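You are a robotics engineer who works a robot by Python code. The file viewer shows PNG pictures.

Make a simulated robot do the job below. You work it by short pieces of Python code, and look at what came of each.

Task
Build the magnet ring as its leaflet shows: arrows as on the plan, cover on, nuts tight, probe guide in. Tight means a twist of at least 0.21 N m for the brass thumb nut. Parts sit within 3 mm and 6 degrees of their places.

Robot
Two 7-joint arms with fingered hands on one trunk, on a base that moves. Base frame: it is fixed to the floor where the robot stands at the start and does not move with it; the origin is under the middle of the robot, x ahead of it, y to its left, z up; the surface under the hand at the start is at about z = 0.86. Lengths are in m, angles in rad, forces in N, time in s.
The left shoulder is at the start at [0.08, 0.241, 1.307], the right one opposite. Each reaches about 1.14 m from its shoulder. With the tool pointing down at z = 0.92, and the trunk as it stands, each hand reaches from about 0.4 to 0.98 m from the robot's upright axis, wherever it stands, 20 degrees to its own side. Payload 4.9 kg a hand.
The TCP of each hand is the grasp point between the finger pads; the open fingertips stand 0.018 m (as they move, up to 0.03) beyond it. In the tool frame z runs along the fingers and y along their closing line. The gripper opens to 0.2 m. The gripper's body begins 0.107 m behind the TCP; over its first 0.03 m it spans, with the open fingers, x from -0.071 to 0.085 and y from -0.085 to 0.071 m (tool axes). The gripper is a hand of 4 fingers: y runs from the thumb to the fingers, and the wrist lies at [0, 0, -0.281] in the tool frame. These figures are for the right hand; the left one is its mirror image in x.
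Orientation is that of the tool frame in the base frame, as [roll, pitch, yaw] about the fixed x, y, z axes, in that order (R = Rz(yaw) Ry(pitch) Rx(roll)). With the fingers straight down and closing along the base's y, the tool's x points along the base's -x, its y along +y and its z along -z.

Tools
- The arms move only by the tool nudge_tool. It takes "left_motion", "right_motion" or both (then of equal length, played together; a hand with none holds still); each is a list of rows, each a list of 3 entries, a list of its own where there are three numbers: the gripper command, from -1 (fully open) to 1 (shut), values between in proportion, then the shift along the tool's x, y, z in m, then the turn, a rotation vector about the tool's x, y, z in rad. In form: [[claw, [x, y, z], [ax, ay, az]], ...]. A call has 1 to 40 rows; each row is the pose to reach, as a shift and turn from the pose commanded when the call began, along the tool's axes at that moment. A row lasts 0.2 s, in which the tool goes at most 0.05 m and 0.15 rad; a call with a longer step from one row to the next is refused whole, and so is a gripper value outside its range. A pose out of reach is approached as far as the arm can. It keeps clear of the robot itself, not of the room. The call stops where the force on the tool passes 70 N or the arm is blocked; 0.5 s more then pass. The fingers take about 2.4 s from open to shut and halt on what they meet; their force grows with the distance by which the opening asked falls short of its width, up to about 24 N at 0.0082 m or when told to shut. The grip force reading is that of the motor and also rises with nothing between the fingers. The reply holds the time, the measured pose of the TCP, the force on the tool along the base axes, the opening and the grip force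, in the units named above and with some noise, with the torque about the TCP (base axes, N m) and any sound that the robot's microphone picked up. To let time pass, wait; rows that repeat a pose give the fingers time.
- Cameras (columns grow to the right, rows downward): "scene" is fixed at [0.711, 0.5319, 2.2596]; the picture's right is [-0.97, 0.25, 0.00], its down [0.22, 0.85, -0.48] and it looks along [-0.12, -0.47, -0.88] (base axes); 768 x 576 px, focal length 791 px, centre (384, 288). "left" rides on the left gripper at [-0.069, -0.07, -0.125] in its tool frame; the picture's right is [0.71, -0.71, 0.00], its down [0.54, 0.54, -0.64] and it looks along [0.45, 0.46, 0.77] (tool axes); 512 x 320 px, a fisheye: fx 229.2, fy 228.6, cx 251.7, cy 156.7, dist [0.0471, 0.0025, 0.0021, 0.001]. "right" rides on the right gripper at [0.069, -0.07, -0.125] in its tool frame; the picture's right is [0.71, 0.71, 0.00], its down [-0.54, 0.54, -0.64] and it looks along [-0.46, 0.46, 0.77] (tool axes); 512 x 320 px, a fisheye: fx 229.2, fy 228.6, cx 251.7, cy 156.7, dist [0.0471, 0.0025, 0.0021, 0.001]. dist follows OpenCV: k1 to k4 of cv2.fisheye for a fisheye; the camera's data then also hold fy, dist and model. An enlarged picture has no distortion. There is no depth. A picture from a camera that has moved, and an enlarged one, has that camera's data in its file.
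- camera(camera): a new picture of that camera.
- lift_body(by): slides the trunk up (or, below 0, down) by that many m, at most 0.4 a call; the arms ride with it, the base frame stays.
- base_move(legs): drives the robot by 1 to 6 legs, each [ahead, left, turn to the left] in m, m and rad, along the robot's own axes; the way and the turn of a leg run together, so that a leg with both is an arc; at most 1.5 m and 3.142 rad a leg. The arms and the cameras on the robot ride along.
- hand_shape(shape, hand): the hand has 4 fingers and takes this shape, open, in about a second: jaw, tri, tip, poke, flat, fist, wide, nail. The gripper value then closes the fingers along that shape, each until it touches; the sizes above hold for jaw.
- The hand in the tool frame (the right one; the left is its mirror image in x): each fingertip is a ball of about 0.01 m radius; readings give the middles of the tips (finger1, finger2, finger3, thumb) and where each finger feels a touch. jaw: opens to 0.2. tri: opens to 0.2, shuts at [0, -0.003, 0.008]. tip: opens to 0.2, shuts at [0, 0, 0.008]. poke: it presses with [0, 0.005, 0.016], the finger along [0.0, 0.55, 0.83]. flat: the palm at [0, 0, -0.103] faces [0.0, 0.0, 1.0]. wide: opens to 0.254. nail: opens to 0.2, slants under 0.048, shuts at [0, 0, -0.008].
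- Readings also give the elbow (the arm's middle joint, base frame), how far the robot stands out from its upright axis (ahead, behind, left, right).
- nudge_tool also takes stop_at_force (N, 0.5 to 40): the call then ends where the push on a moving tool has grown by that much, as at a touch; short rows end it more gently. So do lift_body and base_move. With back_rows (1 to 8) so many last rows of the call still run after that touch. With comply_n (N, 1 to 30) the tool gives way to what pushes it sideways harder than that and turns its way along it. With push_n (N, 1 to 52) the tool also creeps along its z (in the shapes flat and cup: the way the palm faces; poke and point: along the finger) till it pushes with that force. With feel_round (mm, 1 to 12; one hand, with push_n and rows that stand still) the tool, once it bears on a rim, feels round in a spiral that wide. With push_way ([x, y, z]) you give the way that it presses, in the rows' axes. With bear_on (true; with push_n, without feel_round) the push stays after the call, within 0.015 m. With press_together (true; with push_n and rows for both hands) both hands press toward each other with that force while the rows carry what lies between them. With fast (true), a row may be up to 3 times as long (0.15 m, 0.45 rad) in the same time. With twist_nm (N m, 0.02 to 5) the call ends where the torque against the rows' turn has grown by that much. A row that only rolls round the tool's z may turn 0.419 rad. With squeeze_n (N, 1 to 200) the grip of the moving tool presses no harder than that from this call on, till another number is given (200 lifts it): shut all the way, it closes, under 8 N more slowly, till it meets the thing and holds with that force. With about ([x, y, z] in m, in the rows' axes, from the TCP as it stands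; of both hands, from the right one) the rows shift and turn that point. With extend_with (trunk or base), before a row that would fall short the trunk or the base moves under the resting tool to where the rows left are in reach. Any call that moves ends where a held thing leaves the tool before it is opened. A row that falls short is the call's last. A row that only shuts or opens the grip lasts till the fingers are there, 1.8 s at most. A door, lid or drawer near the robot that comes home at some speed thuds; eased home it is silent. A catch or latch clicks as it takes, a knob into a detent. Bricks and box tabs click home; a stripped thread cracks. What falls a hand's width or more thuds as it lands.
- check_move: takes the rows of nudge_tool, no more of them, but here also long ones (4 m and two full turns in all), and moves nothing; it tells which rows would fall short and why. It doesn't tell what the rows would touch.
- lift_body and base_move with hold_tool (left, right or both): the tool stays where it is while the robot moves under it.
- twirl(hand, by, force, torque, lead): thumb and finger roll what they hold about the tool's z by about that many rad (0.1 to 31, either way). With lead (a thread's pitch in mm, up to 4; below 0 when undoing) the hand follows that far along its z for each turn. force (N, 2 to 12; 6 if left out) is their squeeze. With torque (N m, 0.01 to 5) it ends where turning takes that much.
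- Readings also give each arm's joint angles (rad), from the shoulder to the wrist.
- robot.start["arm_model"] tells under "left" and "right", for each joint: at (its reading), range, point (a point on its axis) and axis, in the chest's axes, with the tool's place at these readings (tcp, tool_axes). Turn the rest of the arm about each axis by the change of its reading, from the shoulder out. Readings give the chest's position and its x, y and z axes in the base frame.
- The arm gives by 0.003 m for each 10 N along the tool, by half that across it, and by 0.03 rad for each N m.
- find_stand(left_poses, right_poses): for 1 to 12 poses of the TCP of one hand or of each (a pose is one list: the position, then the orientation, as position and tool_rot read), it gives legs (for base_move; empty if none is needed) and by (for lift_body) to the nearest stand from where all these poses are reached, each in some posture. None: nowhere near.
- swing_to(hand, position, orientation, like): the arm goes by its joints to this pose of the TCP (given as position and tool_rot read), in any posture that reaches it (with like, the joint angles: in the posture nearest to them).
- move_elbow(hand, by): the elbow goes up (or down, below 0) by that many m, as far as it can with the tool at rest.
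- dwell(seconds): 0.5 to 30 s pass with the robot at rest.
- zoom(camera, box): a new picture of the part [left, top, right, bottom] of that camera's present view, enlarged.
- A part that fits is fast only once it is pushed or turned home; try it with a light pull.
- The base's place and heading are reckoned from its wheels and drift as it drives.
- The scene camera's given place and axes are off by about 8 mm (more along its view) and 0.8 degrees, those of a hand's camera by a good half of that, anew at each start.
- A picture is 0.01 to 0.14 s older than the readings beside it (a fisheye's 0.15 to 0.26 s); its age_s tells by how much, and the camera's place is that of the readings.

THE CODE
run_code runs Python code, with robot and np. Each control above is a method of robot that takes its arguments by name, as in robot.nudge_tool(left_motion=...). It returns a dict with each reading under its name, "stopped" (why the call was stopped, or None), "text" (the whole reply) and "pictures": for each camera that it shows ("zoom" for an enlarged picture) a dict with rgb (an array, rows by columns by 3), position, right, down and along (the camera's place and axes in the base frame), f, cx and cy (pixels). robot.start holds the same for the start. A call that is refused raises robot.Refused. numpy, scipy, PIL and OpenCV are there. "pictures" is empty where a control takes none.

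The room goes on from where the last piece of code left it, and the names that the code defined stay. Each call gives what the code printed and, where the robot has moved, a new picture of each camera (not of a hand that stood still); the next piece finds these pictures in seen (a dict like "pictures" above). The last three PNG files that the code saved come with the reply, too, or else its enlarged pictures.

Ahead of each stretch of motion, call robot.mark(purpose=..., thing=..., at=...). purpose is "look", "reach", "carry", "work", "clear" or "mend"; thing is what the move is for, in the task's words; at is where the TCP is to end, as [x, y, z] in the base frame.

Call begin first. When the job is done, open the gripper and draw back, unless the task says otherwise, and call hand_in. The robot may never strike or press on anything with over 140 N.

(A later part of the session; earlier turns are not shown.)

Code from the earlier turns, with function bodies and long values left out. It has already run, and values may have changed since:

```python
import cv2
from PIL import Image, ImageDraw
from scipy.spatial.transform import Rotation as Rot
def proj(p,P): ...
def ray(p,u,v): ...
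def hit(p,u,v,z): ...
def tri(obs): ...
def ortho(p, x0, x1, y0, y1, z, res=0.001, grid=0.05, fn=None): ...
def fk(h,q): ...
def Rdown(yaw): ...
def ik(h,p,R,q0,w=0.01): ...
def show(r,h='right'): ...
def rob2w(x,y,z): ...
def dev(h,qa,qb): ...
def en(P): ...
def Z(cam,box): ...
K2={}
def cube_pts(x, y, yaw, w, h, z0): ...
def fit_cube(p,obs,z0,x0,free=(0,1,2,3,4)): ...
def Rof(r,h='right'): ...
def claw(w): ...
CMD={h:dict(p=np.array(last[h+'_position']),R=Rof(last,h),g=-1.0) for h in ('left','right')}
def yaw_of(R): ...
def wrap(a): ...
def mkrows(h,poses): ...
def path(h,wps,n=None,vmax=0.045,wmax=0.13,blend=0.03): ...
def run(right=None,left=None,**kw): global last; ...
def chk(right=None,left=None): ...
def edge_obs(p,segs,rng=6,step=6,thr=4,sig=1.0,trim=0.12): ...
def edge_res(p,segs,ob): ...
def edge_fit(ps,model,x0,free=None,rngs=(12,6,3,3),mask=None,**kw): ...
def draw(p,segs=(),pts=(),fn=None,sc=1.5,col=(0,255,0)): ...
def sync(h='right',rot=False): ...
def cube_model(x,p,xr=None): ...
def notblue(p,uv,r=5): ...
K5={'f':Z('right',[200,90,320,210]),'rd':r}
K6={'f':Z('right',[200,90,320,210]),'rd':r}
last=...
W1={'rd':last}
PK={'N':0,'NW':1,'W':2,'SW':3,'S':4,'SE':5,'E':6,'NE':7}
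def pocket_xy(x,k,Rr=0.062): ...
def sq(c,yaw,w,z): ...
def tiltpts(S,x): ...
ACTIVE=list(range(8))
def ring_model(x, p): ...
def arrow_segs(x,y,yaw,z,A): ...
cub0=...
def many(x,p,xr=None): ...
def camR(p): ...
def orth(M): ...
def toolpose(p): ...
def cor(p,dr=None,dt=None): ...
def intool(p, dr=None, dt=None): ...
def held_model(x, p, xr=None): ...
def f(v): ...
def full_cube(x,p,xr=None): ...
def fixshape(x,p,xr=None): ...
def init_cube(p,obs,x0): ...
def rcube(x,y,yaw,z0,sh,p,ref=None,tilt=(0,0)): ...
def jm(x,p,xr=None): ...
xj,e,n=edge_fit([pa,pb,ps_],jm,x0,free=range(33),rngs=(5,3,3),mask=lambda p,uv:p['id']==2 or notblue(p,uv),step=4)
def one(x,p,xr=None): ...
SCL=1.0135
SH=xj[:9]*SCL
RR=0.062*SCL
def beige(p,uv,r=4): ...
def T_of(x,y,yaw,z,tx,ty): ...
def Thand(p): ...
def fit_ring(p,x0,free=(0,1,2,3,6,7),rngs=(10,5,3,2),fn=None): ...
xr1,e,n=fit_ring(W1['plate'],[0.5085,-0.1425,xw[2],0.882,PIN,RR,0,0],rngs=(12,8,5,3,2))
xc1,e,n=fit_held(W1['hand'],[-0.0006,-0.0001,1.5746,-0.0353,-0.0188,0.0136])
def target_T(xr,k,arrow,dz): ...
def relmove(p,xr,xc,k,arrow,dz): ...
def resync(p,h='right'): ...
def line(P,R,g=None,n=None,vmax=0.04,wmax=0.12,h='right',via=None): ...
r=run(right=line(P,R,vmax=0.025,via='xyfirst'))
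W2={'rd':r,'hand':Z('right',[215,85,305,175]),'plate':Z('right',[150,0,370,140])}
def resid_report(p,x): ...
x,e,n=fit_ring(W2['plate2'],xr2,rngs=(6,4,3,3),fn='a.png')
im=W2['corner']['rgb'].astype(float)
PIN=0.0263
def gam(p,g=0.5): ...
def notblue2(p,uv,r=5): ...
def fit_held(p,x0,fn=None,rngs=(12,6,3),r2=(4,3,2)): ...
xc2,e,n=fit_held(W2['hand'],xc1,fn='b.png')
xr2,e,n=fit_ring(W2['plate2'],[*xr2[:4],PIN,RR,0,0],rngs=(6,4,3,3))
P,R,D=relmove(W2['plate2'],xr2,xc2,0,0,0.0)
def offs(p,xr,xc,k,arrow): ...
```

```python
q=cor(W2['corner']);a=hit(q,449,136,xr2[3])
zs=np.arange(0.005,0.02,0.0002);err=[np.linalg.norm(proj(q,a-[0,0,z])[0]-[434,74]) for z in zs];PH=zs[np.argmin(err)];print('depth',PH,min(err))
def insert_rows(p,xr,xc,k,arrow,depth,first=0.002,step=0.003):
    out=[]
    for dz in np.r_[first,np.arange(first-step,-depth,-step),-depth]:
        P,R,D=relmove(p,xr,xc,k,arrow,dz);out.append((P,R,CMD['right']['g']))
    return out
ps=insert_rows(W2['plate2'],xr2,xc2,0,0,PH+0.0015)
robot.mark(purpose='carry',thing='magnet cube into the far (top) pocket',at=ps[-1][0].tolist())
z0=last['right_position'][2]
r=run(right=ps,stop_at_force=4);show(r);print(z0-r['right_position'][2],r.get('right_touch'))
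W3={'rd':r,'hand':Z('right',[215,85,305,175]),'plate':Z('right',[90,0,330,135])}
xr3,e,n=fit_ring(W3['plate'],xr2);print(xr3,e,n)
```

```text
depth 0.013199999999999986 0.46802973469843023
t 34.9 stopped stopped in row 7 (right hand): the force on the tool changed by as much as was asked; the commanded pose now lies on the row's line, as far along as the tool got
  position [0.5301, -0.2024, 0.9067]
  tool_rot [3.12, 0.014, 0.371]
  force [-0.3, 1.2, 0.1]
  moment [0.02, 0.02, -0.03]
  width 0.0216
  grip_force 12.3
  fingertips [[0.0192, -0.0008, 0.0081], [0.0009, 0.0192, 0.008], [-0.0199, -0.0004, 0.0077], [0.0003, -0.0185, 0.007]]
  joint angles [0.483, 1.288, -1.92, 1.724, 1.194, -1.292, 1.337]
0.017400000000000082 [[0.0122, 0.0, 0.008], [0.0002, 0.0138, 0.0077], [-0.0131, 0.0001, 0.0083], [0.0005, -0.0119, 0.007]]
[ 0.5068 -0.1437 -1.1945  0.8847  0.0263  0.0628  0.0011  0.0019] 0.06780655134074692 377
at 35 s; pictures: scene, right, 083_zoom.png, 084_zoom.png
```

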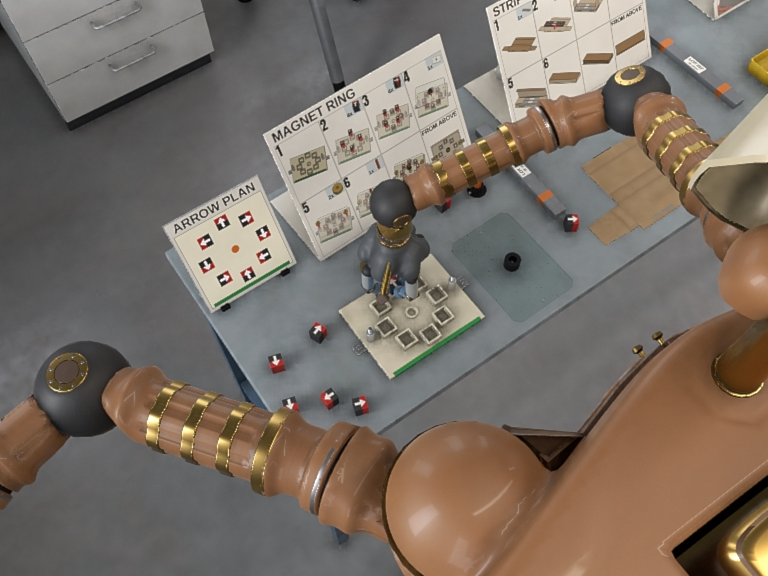

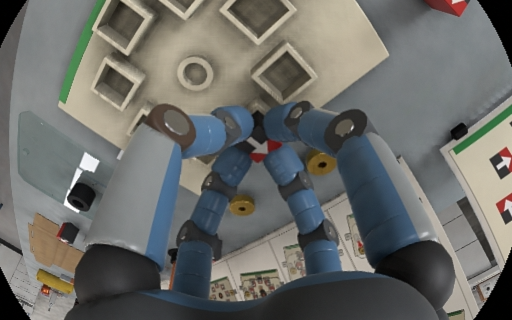

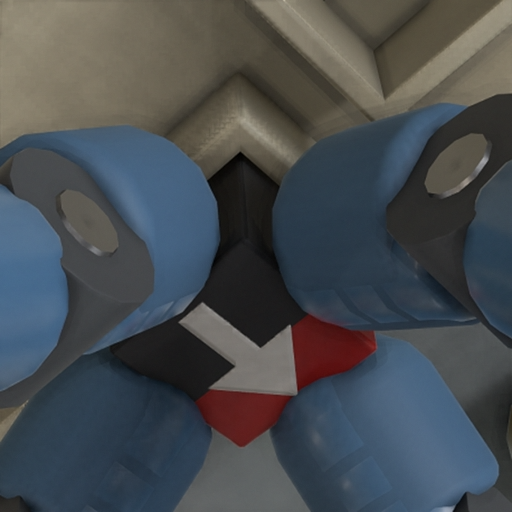

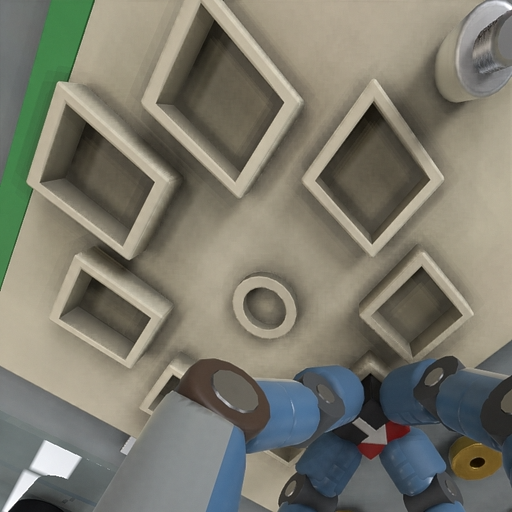

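```python
RING=np.array([0.5064,-0.1444,-1.1938,0.8840,PIN,RR,0,0]);RINGS=[xr1,xr2,xr3]
xs3,e,n=edge_fit(K2['s_plate'],ring_model,[0.4819,-0.148,-1.2075,0.8773,PIN/SCL,0.062,-0.0046,0.0107],free=[0,1,2,3,4,6,7],rngs=(2,2));print(xs3,e,n)
c0=K2['s_plate']['position'];cc=c0+(xs3[[0,1,3]]-c0)*SCL
TS=T_of(*RING[:4],0,0)@np.linalg.inv(T_of(cc[0],cc[1],xs3[2],cc[2],xs3[6],xs3[7]))
def scor(p):
    q=dict(p);q['position']=TS[:3,:3]@p['position']+TS[:3,3];q['right'],q['down'],q['along']=(TS[:3,:3]@orth(camR(p))).T;return q
print(scor(K2['s_plate'])['position'])
def old2new(x,y,z):
    P=c0+(np.array([x,y,z])-c0)*SCL;return TS[:3,:3]@P+TS[:3,3]
SHS=SH.copy();SHS[4:]+=np.array([-1,-1,1.7,1,2.2])*xj[32]
def sone(x,p,xr=None):
    xr=x if xr is None else xr
    return rcube(*x[:4],SHS,p,xr[:4])
CUB={};q=scor(K2['s_cubes'])
for i,k in enumerate(cub0):
    c=xj[17+3*i:20+3*i];P=old2new(c[0],c[1],0.8593)
    x,e,n=edge_fit(q,sone,[P[0],P[1],c[2]+0.014,P[2]],rngs=(4,3,2),step=3);print(k,x,e,n);CUB[k]=x
for k in ('s_nuts','s_G','s_cover'): Image.fromarray(K2[k]['rgb']).save(k+'.png')
```

```text
[ 0.4815 -0.1492 -1.2075  0.8748  0.0259  0.062  -0.0046  0.0107] 0.036970896655046756 281
[0.7146 0.5423 2.293 ]
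B [ 0.7883 -0.0923  1.6504  0.8715] 0.11637161816801538 153
A [0.7775 0.0004 1.6473 0.8713] 0.12350042920575713 158
D [0.6508 0.0305 3.1918 0.8742] 0.08394021487416314 155
C [0.7034 0.0043 0.4013 0.8764] 0.10132718244542689 155
E [ 0.6981 -0.1356 -2.3853  0.8747] 0.06664528581576282 150
at 35 s; pictures: s_nuts.png, s_G.png, s_cover.png
```

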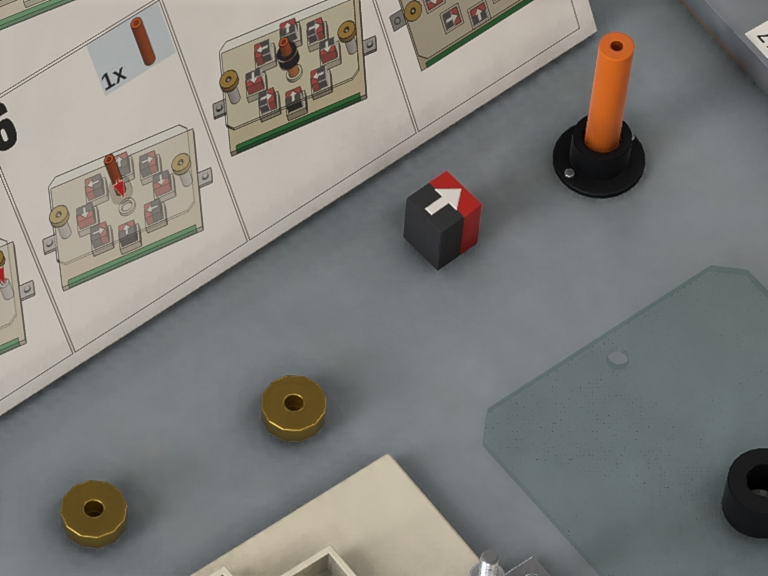

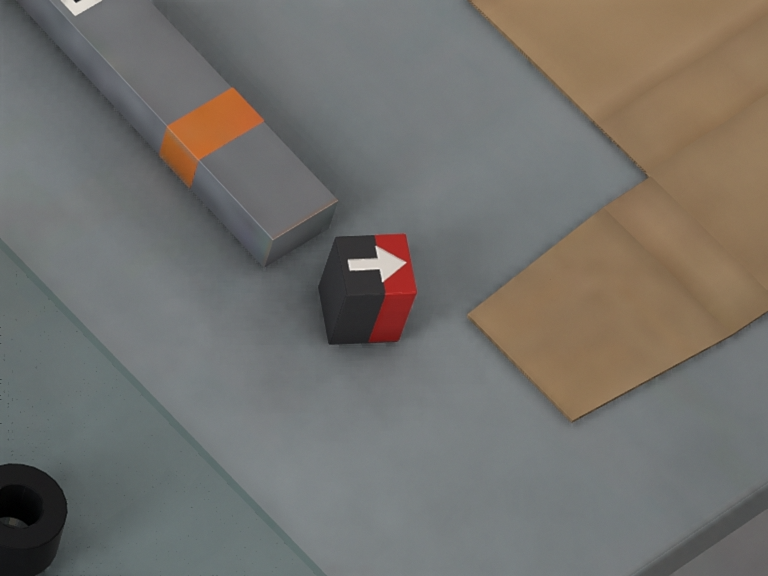

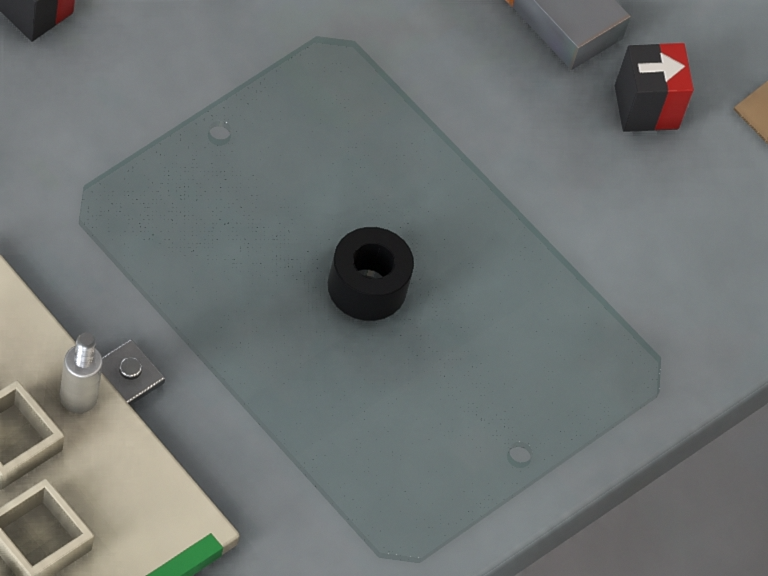

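```python
ZT=0.864
def vis_pose(p,xr):
    T=T_of(*RING[:4],0,0)@np.linalg.inv(T_of(*xr[:4],*xr[6:8]))@Thand(p);return T[:3,3],T[:3,:3]@Rdown(0)
for p,xr in ((W1['plate'],xr1),(W2['plate2'],xr2),(W3['plate'],xr3)):
    t,R=vis_pose(p,xr);print(t,Rot.from_matrix(R).as_euler('xyz'),toolpose(p)[0])
print(CMD['right']['p'],Rot.from_matrix(CMD['right']['R']).as_euler('xyz'))
q=scor(K2['s_cubes'])
def scene_cube(q,x0,rngs=(6,4,3,2)):
    x,e,n=edge_fit(q,sone,x0,free=[0,1,2],rngs=rngs,step=3);return x,e,n
for k in list(CUB):
    x=CUB[k];P=q['position']+(np.r_[x[:2],x[3]+0.016]-q['position'])*(q['position'][2]-ZT-0.016)/(q['position'][2]-x[3]-0.016)
    CUB[k],e,n=scene_cube(q,[P[0],P[1],x[2],ZT]);print(k,CUB[k],e,n)
for k,pn,tip,tail in (('F','s_nuts',(461,189),(429,211)),('G','s_G',(407,263),(349,265))):
    q=scor(K2[pn]);a=hit(q,*tip,ZT+0.032);b=hit(q,*tail,ZT+0.032);c=(a+b)/2
    CUB[k],e,n=scene_cube(q,[c[0],c[1],np.arctan2(*(a-b)[[1,0]]),ZT]);print(k,CUB[k],e,n)
UP=RING[2];GZ=0.0345
ARW={'N':0,'S':0,'E':np.pi,'W':np.pi,'NE':-np.pi/2,'SW':-np.pi/2,'NW':np.pi/2,'SE':np.pi/2}
def pick_yaw(cube,pocket,rel): return UP+np.radians(rel)-wrap(UP+ARW[pocket]-CUB[cube][2])
CMD['right']['p'],CMD['right']['R']=vis_pose(W3['plate'],xr3)
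def untilt(ps,n=4,h='right'):
    # fade the present tilt out over the first rows
    c=CMD[h];rv=Rot.from_matrix(Rdown(yaw_of(c['R'])).T@c['R']).as_rotvec()
    return [(p,R@Rot.from_rotvec(rv*max(0,1-(i+1)/n)).as_matrix(),g) for i,(p,R,g) in enumerate(ps)]
def to_cube(cube,pocket,rel,wopen=0.034,wpre=0.046,zt=0.975):
    c=CMD['right'];p0=c['p'].copy();x=CUB[cube];y=pick_yaw(cube,pocket,rel);g=np.r_[x[:2],ZT+GZ+0.001]
    first=[(p0,c['R'],claw(wopen))];c['g']=claw(wopen)
    ps=untilt(path('right',[(np.r_[p0[:2],zt-0.015],None,None),(np.r_[p0[:2]*0.75+g[:2]*0.25,zt],yaw_of(c['R'])+0.25*wrap(y-yaw_of(c['R'])),None),(np.r_[p0[:2]*0.2+g[:2]*0.8,zt],yaw_of(c['R'])+0.8*wrap(y-yaw_of(c['R'])),claw(wpre)),(np.r_[g[:2],zt-0.02],y,None),(g,None,None)],blend=0.015,vmax=0.04,wmax=0.13),n=6)
    return first+ps,g
ps,g=to_cube('D','E',-90)
for p,R,gg in ps: print(p.round(4),round(np.degrees(yaw_of(R)-UP)),round(gg,2))
print(chk(right=ps))
```

```text
[ 0.5093 -0.1943  1.0214] [-3.1373 -0.001   0.3707] [ 0.5093 -0.1946  1.02  ]
[ 0.5289 -0.2033  0.9238] [3.1281 0.014  0.3717] [ 0.5285 -0.2035  0.9254]
[ 0.5295 -0.2023  0.9074] [3.1203 0.0124 0.3712] [ 0.5299 -0.2016  0.908 ]
[ 0.5301 -0.2024  0.9067] [3.1195 0.0189 0.3678]
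B [ 0.7887 -0.0957  1.648   0.864 ] 0.20004935952779798 152
A [ 0.7778 -0.0024  1.6453  0.864 ] 0.1811873521718525 157
D [0.6504 0.0268 3.1958 0.864 ] 0.19294117709244724 152
C [ 0.7033 -0.0005  0.4067  0.864 ] 0.27783950906612 154
E [ 0.698  -0.1408 -2.3856  0.864 ] 0.2576786655832475 148
F [ 0.3766 -0.3817 -2.6933  0.864 ] 0.25682408323625305 120
G [ 0.1258 -0.2663  2.9559  0.864 ] 0.22327289917725301 163
[ 0.5295 -0.2023  0.9074] -90 0.66
[ 0.5295 -0.2023  0.912 ] -90 0.66
[ 0.5295 -0.2023  0.9258] -90 0.66
[ 0.5296 -0.2021  0.9484] -90 0.66
[ 0.536  -0.19    0.9632] -86 0.66
[ 0.548  -0.1672  0.9692] -79 0.66
[ 0.5602 -0.1442  0.9745] -72 0.66
[ 0.5723 -0.1212  0.975 ] -65 0.64
[ 0.5844 -0.0982  0.975 ] -58 0.62
[ 0.5966 -0.0752  0.975 ] -50 0.59
[ 0.6087 -0.0522  0.975 ] -43 0.57
[ 0.6208 -0.0292  0.975 ] -36 0.55
[ 0.633  -0.0062  0.9694] -29 0.54
[0.645  0.0166 0.9594] -22 0.54
[0.6504 0.0268 0.9403] -18 0.54
[0.6504 0.0268 0.9176] -18 0.54
[0.6504 0.0268 0.904 ] -18 0.54
[0.6504 0.0268 0.8995] -18 0.54
every row is in reach
right fingertips at the last pose, as now bent (base frame): [[0.651, 0.044, 0.889], [0.671, 0.027, 0.889], [0.653, 0.005, 0.89], [0.633, 0.024, 0.891]]
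at 35 s; pictures: scene
```

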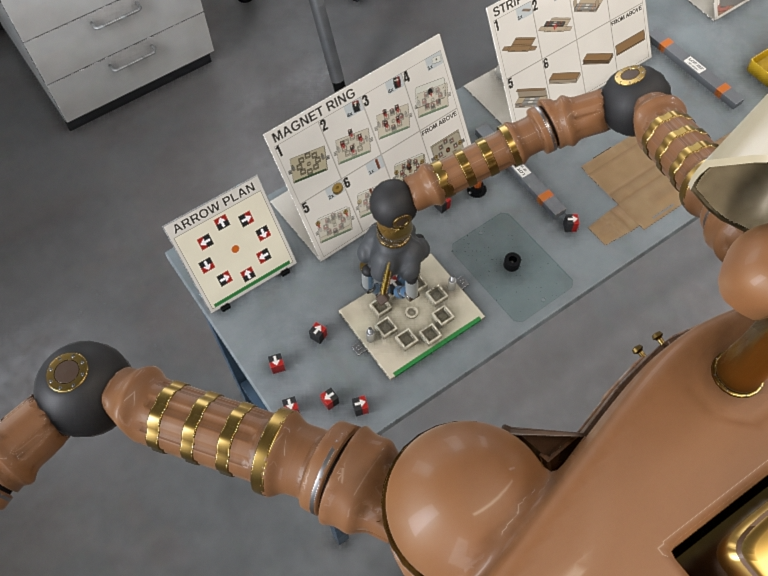

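```python
def go_cube(ps,g,thing):
    robot.mark(purpose='reach',thing=thing,at=g.tolist())
    r=run(right=ps);show(r);return r
def see_cube(cube,fn='a.png'):
    p=Z('right',[215,85,305,175]);x=CUB[cube]
    c=CMD['right'];Rh=c['R']@Rdown(0).T;b=Rh.T@(np.r_[x[:2],ZT]-c['p']);yw=wrap(x[2]-yaw_of(c['R']))
    q=gam(intool(p));best=None
    # coarse: match the white arrow
    raw=p['rgb'].astype(float);m=(raw.min(2)>95)&(raw.max(2)-raw.min(2)<28)&(raw[:,:,0]>=raw[:,:,2]-2)
    A=proj(q,rcube(b[0],b[1],yw,b[2],SH,q)[-7:,0]);t=np.zeros(m.shape,np.uint8);cv2.fillPoly(t,[A.astype(np.int32)],1)
    ring=cv2.dilate(t,np.ones((13,13)))-t;k=t/t.sum()-ring/ring.sum();ys,xs=np.nonzero(t+ring);k=k[ys.min():ys.max()+1,xs.min():xs.max()+1].astype(np.float32)
    sc=cv2.matchTemplate(raw.min(2).astype(np.float32),k,cv2.TM_CCORR);_,_,_,loc=cv2.minMaxLoc(sc);sh=np.array(loc)-[xs.min(),ys.min()]
    zt=b[2]+SH[1];d=hit(q,*(A.mean(0)+sh),zt)-hit(q,*A.mean(0),zt);x0=[b[0]+d[0],b[1]+d[1],yw,b[2],0,0]
    def am(x,p): return one(x,p)[-7:]
    x0,e,n=edge_fit(q,am,x0,free=[0,1,2,3],rngs=(8,4,3),mask=notblue2,step=3)
    xx,e,n=edge_fit(q,one,x0,free=[0,1,2,3],rngs=(10,5,3),mask=notblue2,step=3,trim=0.05,thr=2.5)
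    draw(q,one(xx,q),fn=fn);print('expected',b.round(4),round(yw,3),'seen',xx,e,n);return xx
go_cube(ps,g,'magnet cube for the right pocket')
xx=see_cube('D')
```

```text
t 39.8 stopped None
  position [0.6521, 0.026, 0.8977]
  tool_rot [-3.138, 0.001, 1.619]
  force [0.9, 0.7, 0.0]
  moment [0.0, 0.03, -0.01]
  width 0.0471
  grip_force 0.1
  fingertips [[0.0338, 0.0003, 0.0073], [0.0001, 0.0329, 0.0077], [-0.0326, 0.0003, 0.0083], [0.0, -0.0327, 0.0085]]
  joint angles [0.049, 1.295, -1.97, 1.785, 1.196, -1.262, 0.59]
expected [ 0.      0.     -0.0355] -1.571 seen [ 0.0011 -0.0039 -1.5735 -0.0354  0.      0.    ] 0.24076924343759443 388
at 40 s; pictures: scene, right, a.png
```

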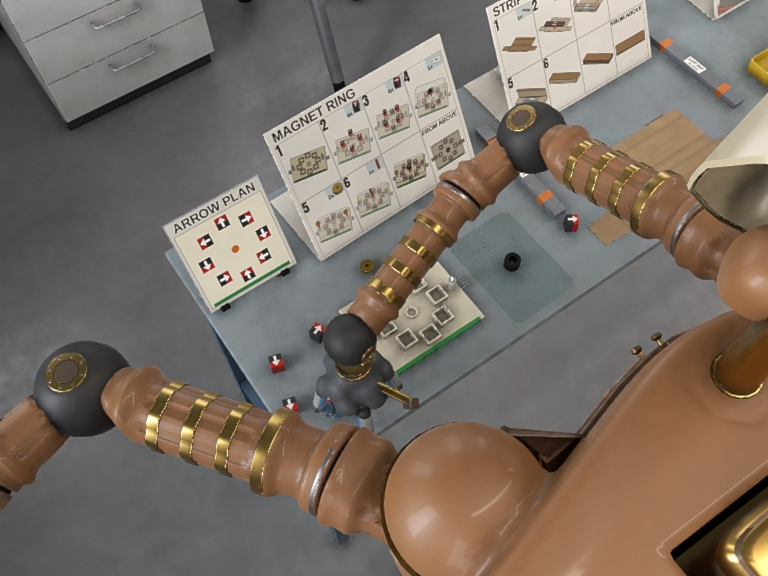

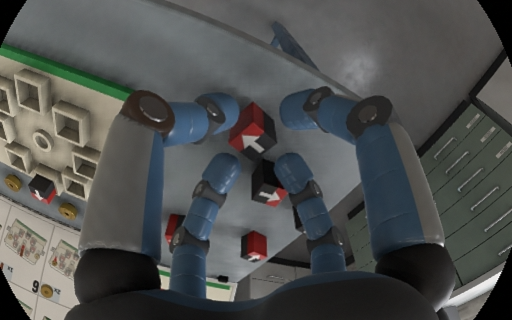

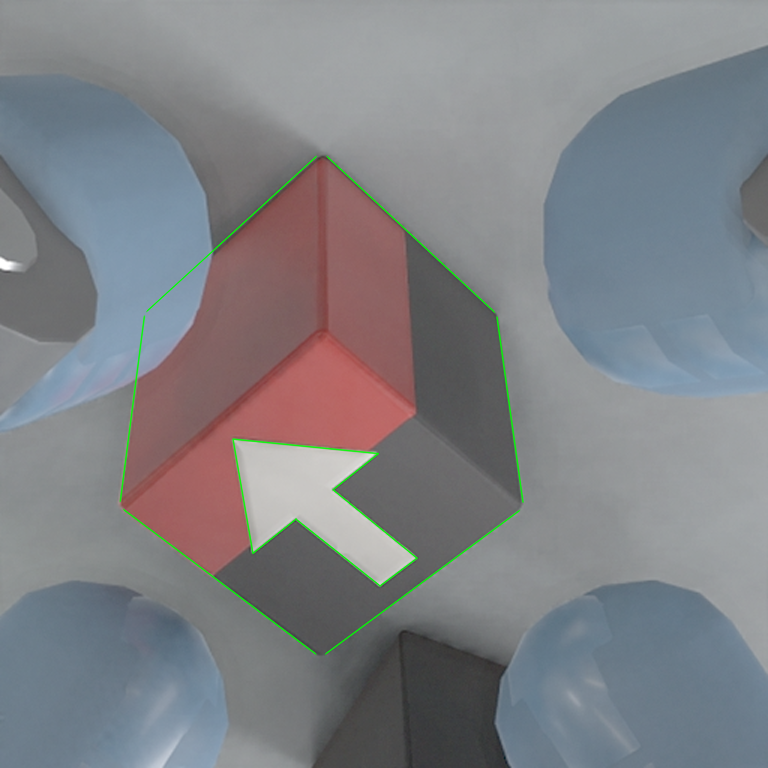

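```python
def grip_cube(xx,thing,zb=-0.0350):
    c=CMD['right'];Rh=c['R']@Rdown(0).T
    dy=wrap(xx[2]*4)/4;P=c['p']+Rh@np.array([xx[0],xx[1],xx[3]-zb]);R=Rot.from_euler('z',dy).as_matrix()@c['R']
    robot.mark(purpose='reach',thing=thing,at=P.tolist())
    r=run(right=[(P,R,claw(0.038)),(P,R,claw(0.034)),(P,R,1.0)],squeeze_n=12)
    print('grip',r['stopped'],r['right_width'],r['right_grip_force'],r['right_force'],r.get('right_touch'))
    return len(r.get('right_touch') or [])==4 and 0.018<r['right_width']<0.026
def carry_cube(pocket,rel,thing,zt=0.995,hov=0.008,shift=(0,0)):
    c=CMD['right'];p0=c['p'].copy();y0=yaw_of(c['R']);y=UP+np.radians(rel);g=np.r_[pocket_xy(RING,PK[pocket],RR)+shift,RING[3]+hov+0.035];dy=wrap(y-y0)
    ps=path('right',[(np.r_[p0[:2],zt-0.025],None,None),(np.r_[p0[:2]*0.8+g[:2]*0.2,zt],y0+0.2*dy,None),(np.r_[p0[:2]*0.15+g[:2]*0.85,zt],y0+0.85*dy,None),(np.r_[g[:2],zt-0.02],y,None),(g,None,None)],blend=0.015,vmax=0.036,wmax=0.12)
    ps.append(ps[-1])
    robot.mark(purpose='carry',thing=thing,at=(g-[0,0,hov+0.012]).tolist())
    r=run(right=ps);show(r);return r
def ring_guess():
    return RING.copy()
def find_ring(p,fn=None):
    q=gam(cor(p),1.0);best=None
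    g=cv2.cvtColor(p['rgb'],cv2.COLOR_RGB2GRAY).astype(np.float32);g=cv2.GaussianBlur(g,(0,0),1.2)
    def pts(w): 
        S=np.array([s for k in ACTIVE for s in sq(pocket_xy(RING,k,RR),UP,w,RING[3])]);t=np.linspace(0.1,0.9,6)[:,None,None];return (S[:,0]*(1-t)+S[:,1]*t).reshape(-1,3)
    Pi,Po=pts(PIN-0.002),pts(PIN+0.003)
    for dx in np.arange(-0.005,0.0051,0.001):
        for dy in np.arange(-0.005,0.0051,0.001):
            a=proj(q,Pi+[dx,dy,0]);b=proj(q,Po+[dx,dy,0]);ok=np.all((a>2)&(a<509)&(b>2)&(b<509),1)
            s=np.clip(g[b[ok,1].astype(int),b[ok,0].astype(int)]-g[a[ok,1].astype(int),a[ok,0].astype(int)],-40,40).mean()
            if best is None or s>best[0]: best=(s,dx,dy)
    x0=RING.copy();x0[:2]+=best[1:]
    x,e,n=fit_ring(p,x0,free=(0,1,2,3),rngs=(6,5));return fit_ring(p,x,rngs=(4,3,3),fn=fn)
def see_place(pocket,rel,box=(120,0,390,135)):
    W={'hand':Z('right',[215,85,305,175]),'plate':Z('right',box)}
    xr,e,n=find_ring(W['plate'],fn='a.png');print('ring',xr,e,n)
    xc,e,n=fit_held(W['hand'],[-0.0003,-0.0002,wrap(ARW[pocket]-np.radians(rel)),-0.035,0,0],fn='b.png',rngs=(16,8,4),r2=(8,4,3,2));print('cube',xc,e,n)
    print('offset',offs(W['plate'],xr,xc,PK[pocket],ARW[pocket]));W['xr']=xr;W['xc']=xc;return W
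ACTIVE=[1,2,3,4,5,6,7]
if grip_cube(xx,'magnet cube for the right pocket'):
    carry_cube('E',-90,'magnet cube for the right pocket')
    W=see_place('E',-90)
```

```text
grip None 0.0248 0.0 [-1.0, 0.8, 0.5] [None, None, None, [0.0007, -0.0089, 0.0084]]
t 45.7 stopped None
  position [0.4488, -0.1683, 0.9275]
  tool_rot [3.136, 0.009, 0.377]
  force [0.1, 0.8, -1.2]
  moment [0.02, 0.0, -0.03]
  width 0.0226
  grip_force 12.5
  fingertips [[0.0197, 0.0003, 0.0047], [-0.0008, 0.0239, 0.0075], [-0.0185, 0.0002, 0.0043], [0.0, -0.0137, 0.0076]]
  joint angles [0.672, 1.321, -1.972, 1.969, 1.164, -1.319, 1.382]
ring [ 0.5094 -0.1456 -1.1928  0.8818  0.0263  0.0628 -0.0037 -0.003 ] 0.07746211766921178 265
cube [-0.0014  0.0011 -1.5121 -0.0343  0.0499  0.0088] 0.22858859768869014 86
offset (array([ 0.04,  0.11, 11.91]), array([0.0038, 0.0512, 0.058 ]))
at 46 s; pictures: scene, right, a.png, b.png
```

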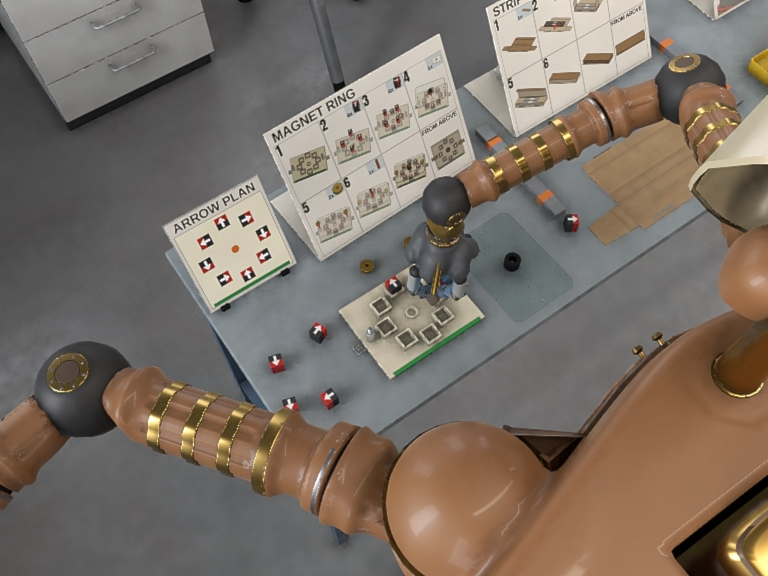

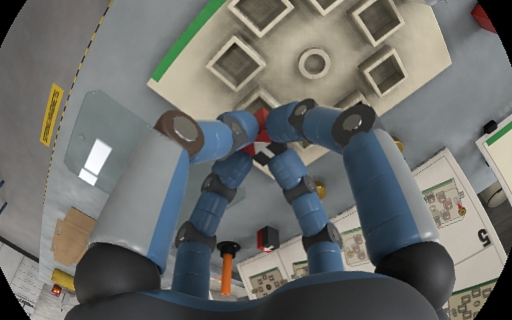

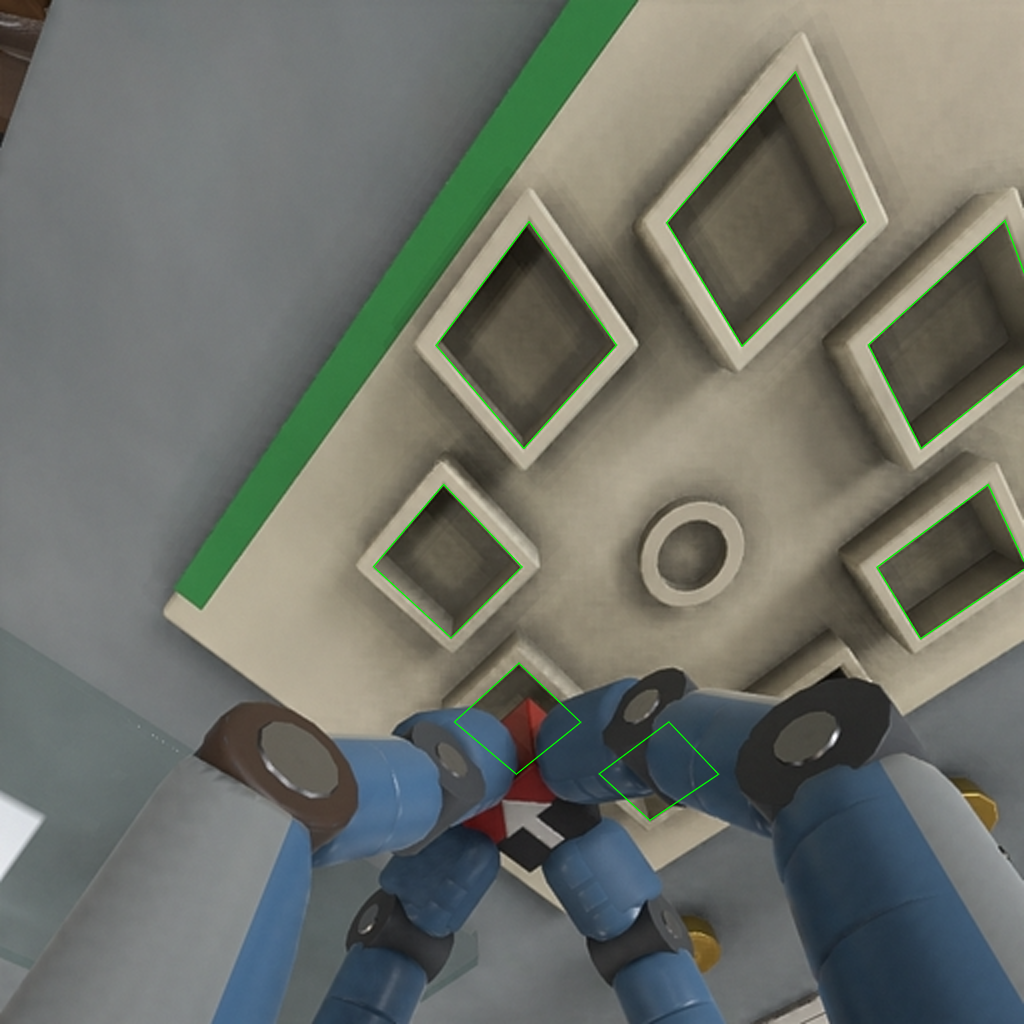

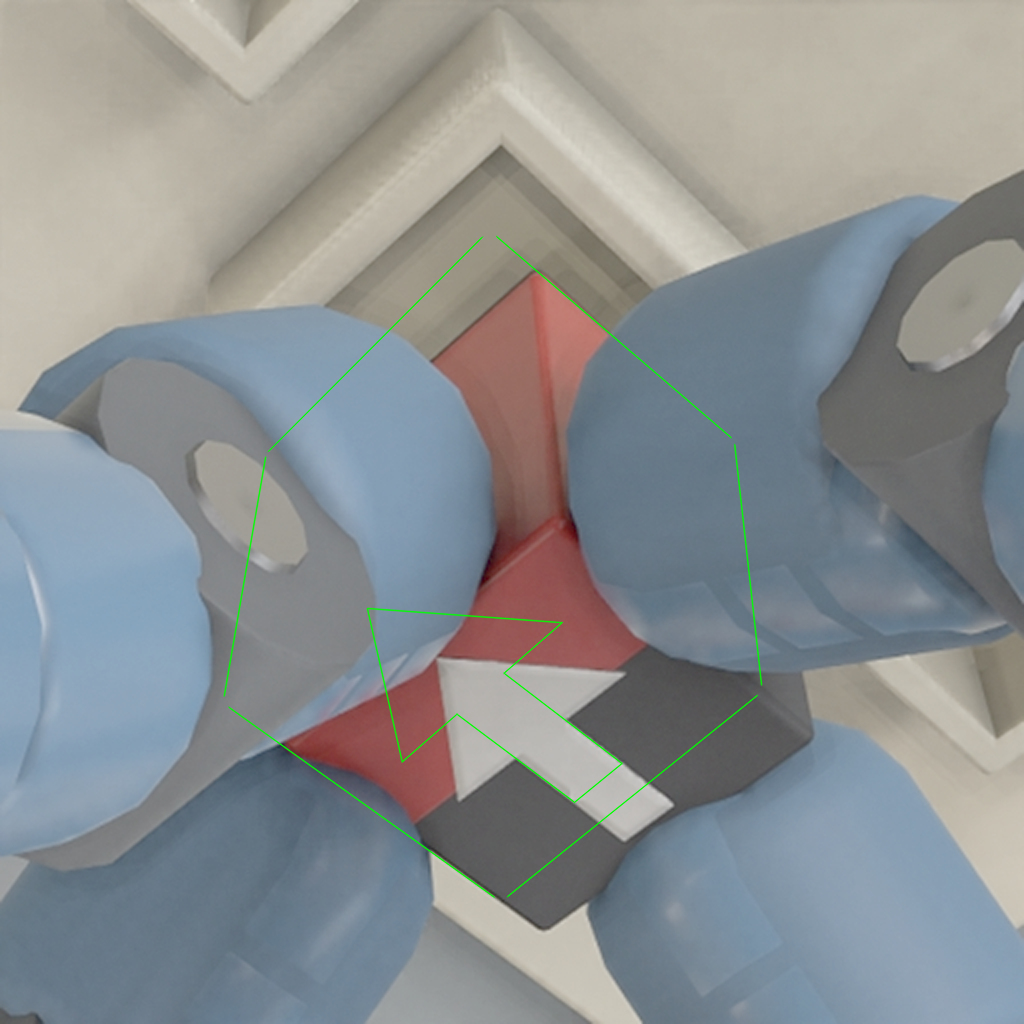

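```python
print(last.get('right_touch'))
def coarse_arrow(p,q,x):
    raw=p['rgb'].astype(float);best=None
    for dyaw in (-0.12,-0.06,0,0.06,0.12):
        A=proj(q,rcube(x[0],x[1],x[2]+dyaw,x[3],SH,q)[-7:,0]);t=np.zeros(raw.shape[:2],np.uint8);cv2.fillPoly(t,[A.astype(np.int32)],1)
        ring=cv2.dilate(t,np.ones((13,13)))-t;k=t/t.sum()-ring/ring.sum();ys,xs=np.nonzero(t+ring);k=k[ys.min():ys.max()+1,xs.min():xs.max()+1].astype(np.float32)
        sc=cv2.matchTemplate(raw.min(2).astype(np.float32),k,cv2.TM_CCORR);_,mx,_,loc=cv2.minMaxLoc(sc);sh=np.array(loc)-[xs.min(),ys.min()]
        if best is None or mx>best[0]:
            zt=x[3]+SH[1];d=hit(q,*(A.mean(0)+sh),zt)-hit(q,*A.mean(0),zt);best=(mx,[x[0]+d[0],x[1]+d[1],x[2]+dyaw,x[3],0,0])
    return best[1]
def fit_held(p,x0,fn=None,**kw):
    q=gam(intool(p));x=coarse_arrow(p,q,x0)
    def am(x,p): return one(x,p)[-7:]
    x,e,n=edge_fit(q,am,x,free=[0,1,2,3],rngs=(8,4,3),mask=notblue2,step=3)
    # the bottom edges: try several tilts, keep the best supported
    top=np.array([x[0],x[1],x[3]+SH[1]]);best=None
    for tx in (-0.06,-0.03,0,0.03,0.06):
        for ty in (-0.06,-0.03,0,0.03,0.06):
            b=top-Rot.from_rotvec([tx,ty,0]).apply([0,0,SH[1]]);y=np.array([b[0],b[1],x[2],b[2],tx,ty])
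            S=one(y,q);ob=[o for o in edge_obs(q,S[:-7],3,step=3,thr=5,trim=0.05) if notblue2(q,o[2])]
            if best is None or len(ob)>best[0]: best=(len(ob),y)
    x,e,n=edge_fit(q,one,best[1],rngs=(5,4,3,2),mask=notblue2,step=3,trim=0.05,thr=2.5)
    if fn: draw(q,one(x,q),fn=fn,sc=2)
    return x,e,n
xc,e,n=fit_held(W['hand'],[0,0,-np.pi/2,-0.035,0,0],fn='b.png');print(xc,e,n);W['xc']=xc
print(offs(W['plate'],W['xr'],xc,PK['E'],ARW['E']))
```

```text
[[0.0139, 0.0006, 0.0049], [0.0008, 0.0183, 0.0067], [-0.0121, -0.0004, 0.0048], [-0.0003, -0.0069, 0.0069]]
[-0.0012  0.0046 -1.5605 -0.0345 -0.0148  0.0004] 0.11072234548898088 195
(array([-3.43,  0.28, 11.69]), array([ 0.0106, -0.0134,  0.0093]))
at 46 s; pictures: b.png
```

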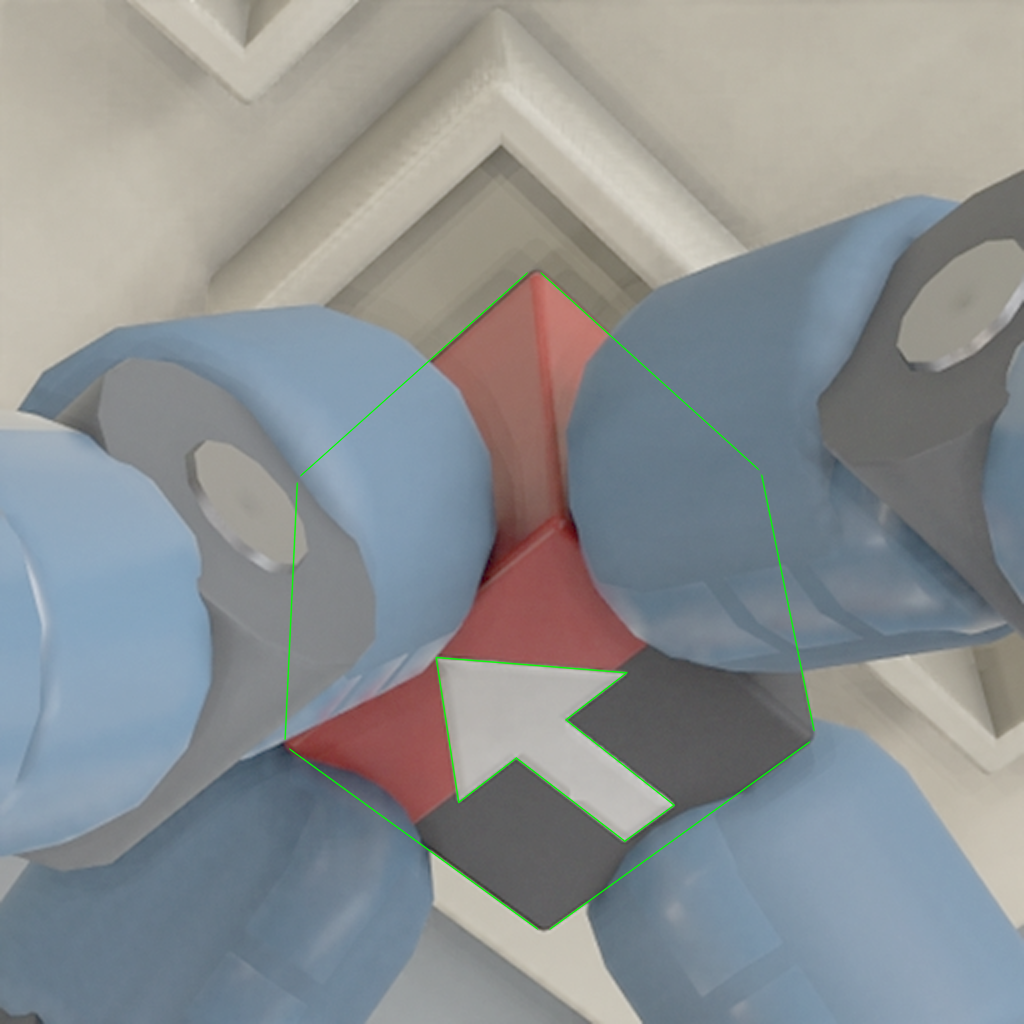

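```python
PH=0.0125
def approach(W,pocket,thing,dz=0.003):
    P,R,D=relmove(W['plate'],W['xr'],W['xc'],PK[pocket],ARW[pocket],dz)
    robot.mark(purpose='carry',thing=thing,at=(P-[0,0,dz+PH]).tolist())
    ps=line(P,R,n=3);r=run(right=ps+[ps[-1]]);print(r['stopped'],r['right_position'],r['right_force'])
def insert(W,pocket,thing,force=4,depth=None):
    o,a=offs(W['plate'],W['xr'],W['xc'],PK[pocket],ARW[pocket]);h0=o[2]/1000
    ps=insert_rows(W['plate'],W['xr'],W['xc'],PK[pocket],ARW[pocket],(PH+0.001) if depth is None else depth,first=min(0.002,h0-0.0005))
    robot.mark(purpose='carry',thing=thing,at=ps[-1][0].tolist())
    r=run(right=ps,stop_at_force=force);show(r);print(r.get('right_touch'))
    V={'hand':Z('right',[215,85,305,175]),'plate':Z('right',[120,0,390,135])}
    V['xr'],e,n=find_ring(V['plate']);print('ring',V['xr'],e,n)
    q=gam(intool(V['hand']));x=coarse_arrow(V['hand'],q,W['xc']);x[4:]=W['xc'][4:]
    def am(x,p): return one(x,p)[-7:]
    V['xc'],e,n=edge_fit(q,am,x,free=[0,1,2],rngs=(8,4,3),mask=notblue2,step=3);print('cube',V['xc'],e,n)
    print('offset',offs(V['plate'],V['xr'],V['xc'],PK[pocket],ARW[pocket]))
    t,R=vis_pose(V['plate'],V['xr']);print('vis',t,'cmd',CMD['right']['p']);V['vis']=(t,R)
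    Image.fromarray(V['hand']['rgb']).save('c.png');return V
th='magnet cube for the right pocket'
approach(W,'E',th);W=see_place('E',-90)
o,a=offs(W['plate'],W['xr'],W['xc'],PK['E'],ARW['E'])
if np.abs(o[:2]).max()<1.2 and 1<o[2]<5 and np.abs(a).max()<0.03: V=insert(W,'E',th)
```

```text
None [0.4489, -0.1618, 0.9206] [2.0, 3.9, 7.3]
ring [ 0.509  -0.1445 -1.1928  0.8826  0.0263  0.0628 -0.0056 -0.0028] 0.07761632585926359 246
cube [-0.0009  0.0052 -1.5638 -0.0349  0.0061 -0.0147] 0.14220133829602447 199
offset (array([ 0.48, -2.35,  4.8 ]), array([ 0.0171,  0.0152, -0.0025]))
at 47 s; pictures: scene, right, a.png, b.png
```

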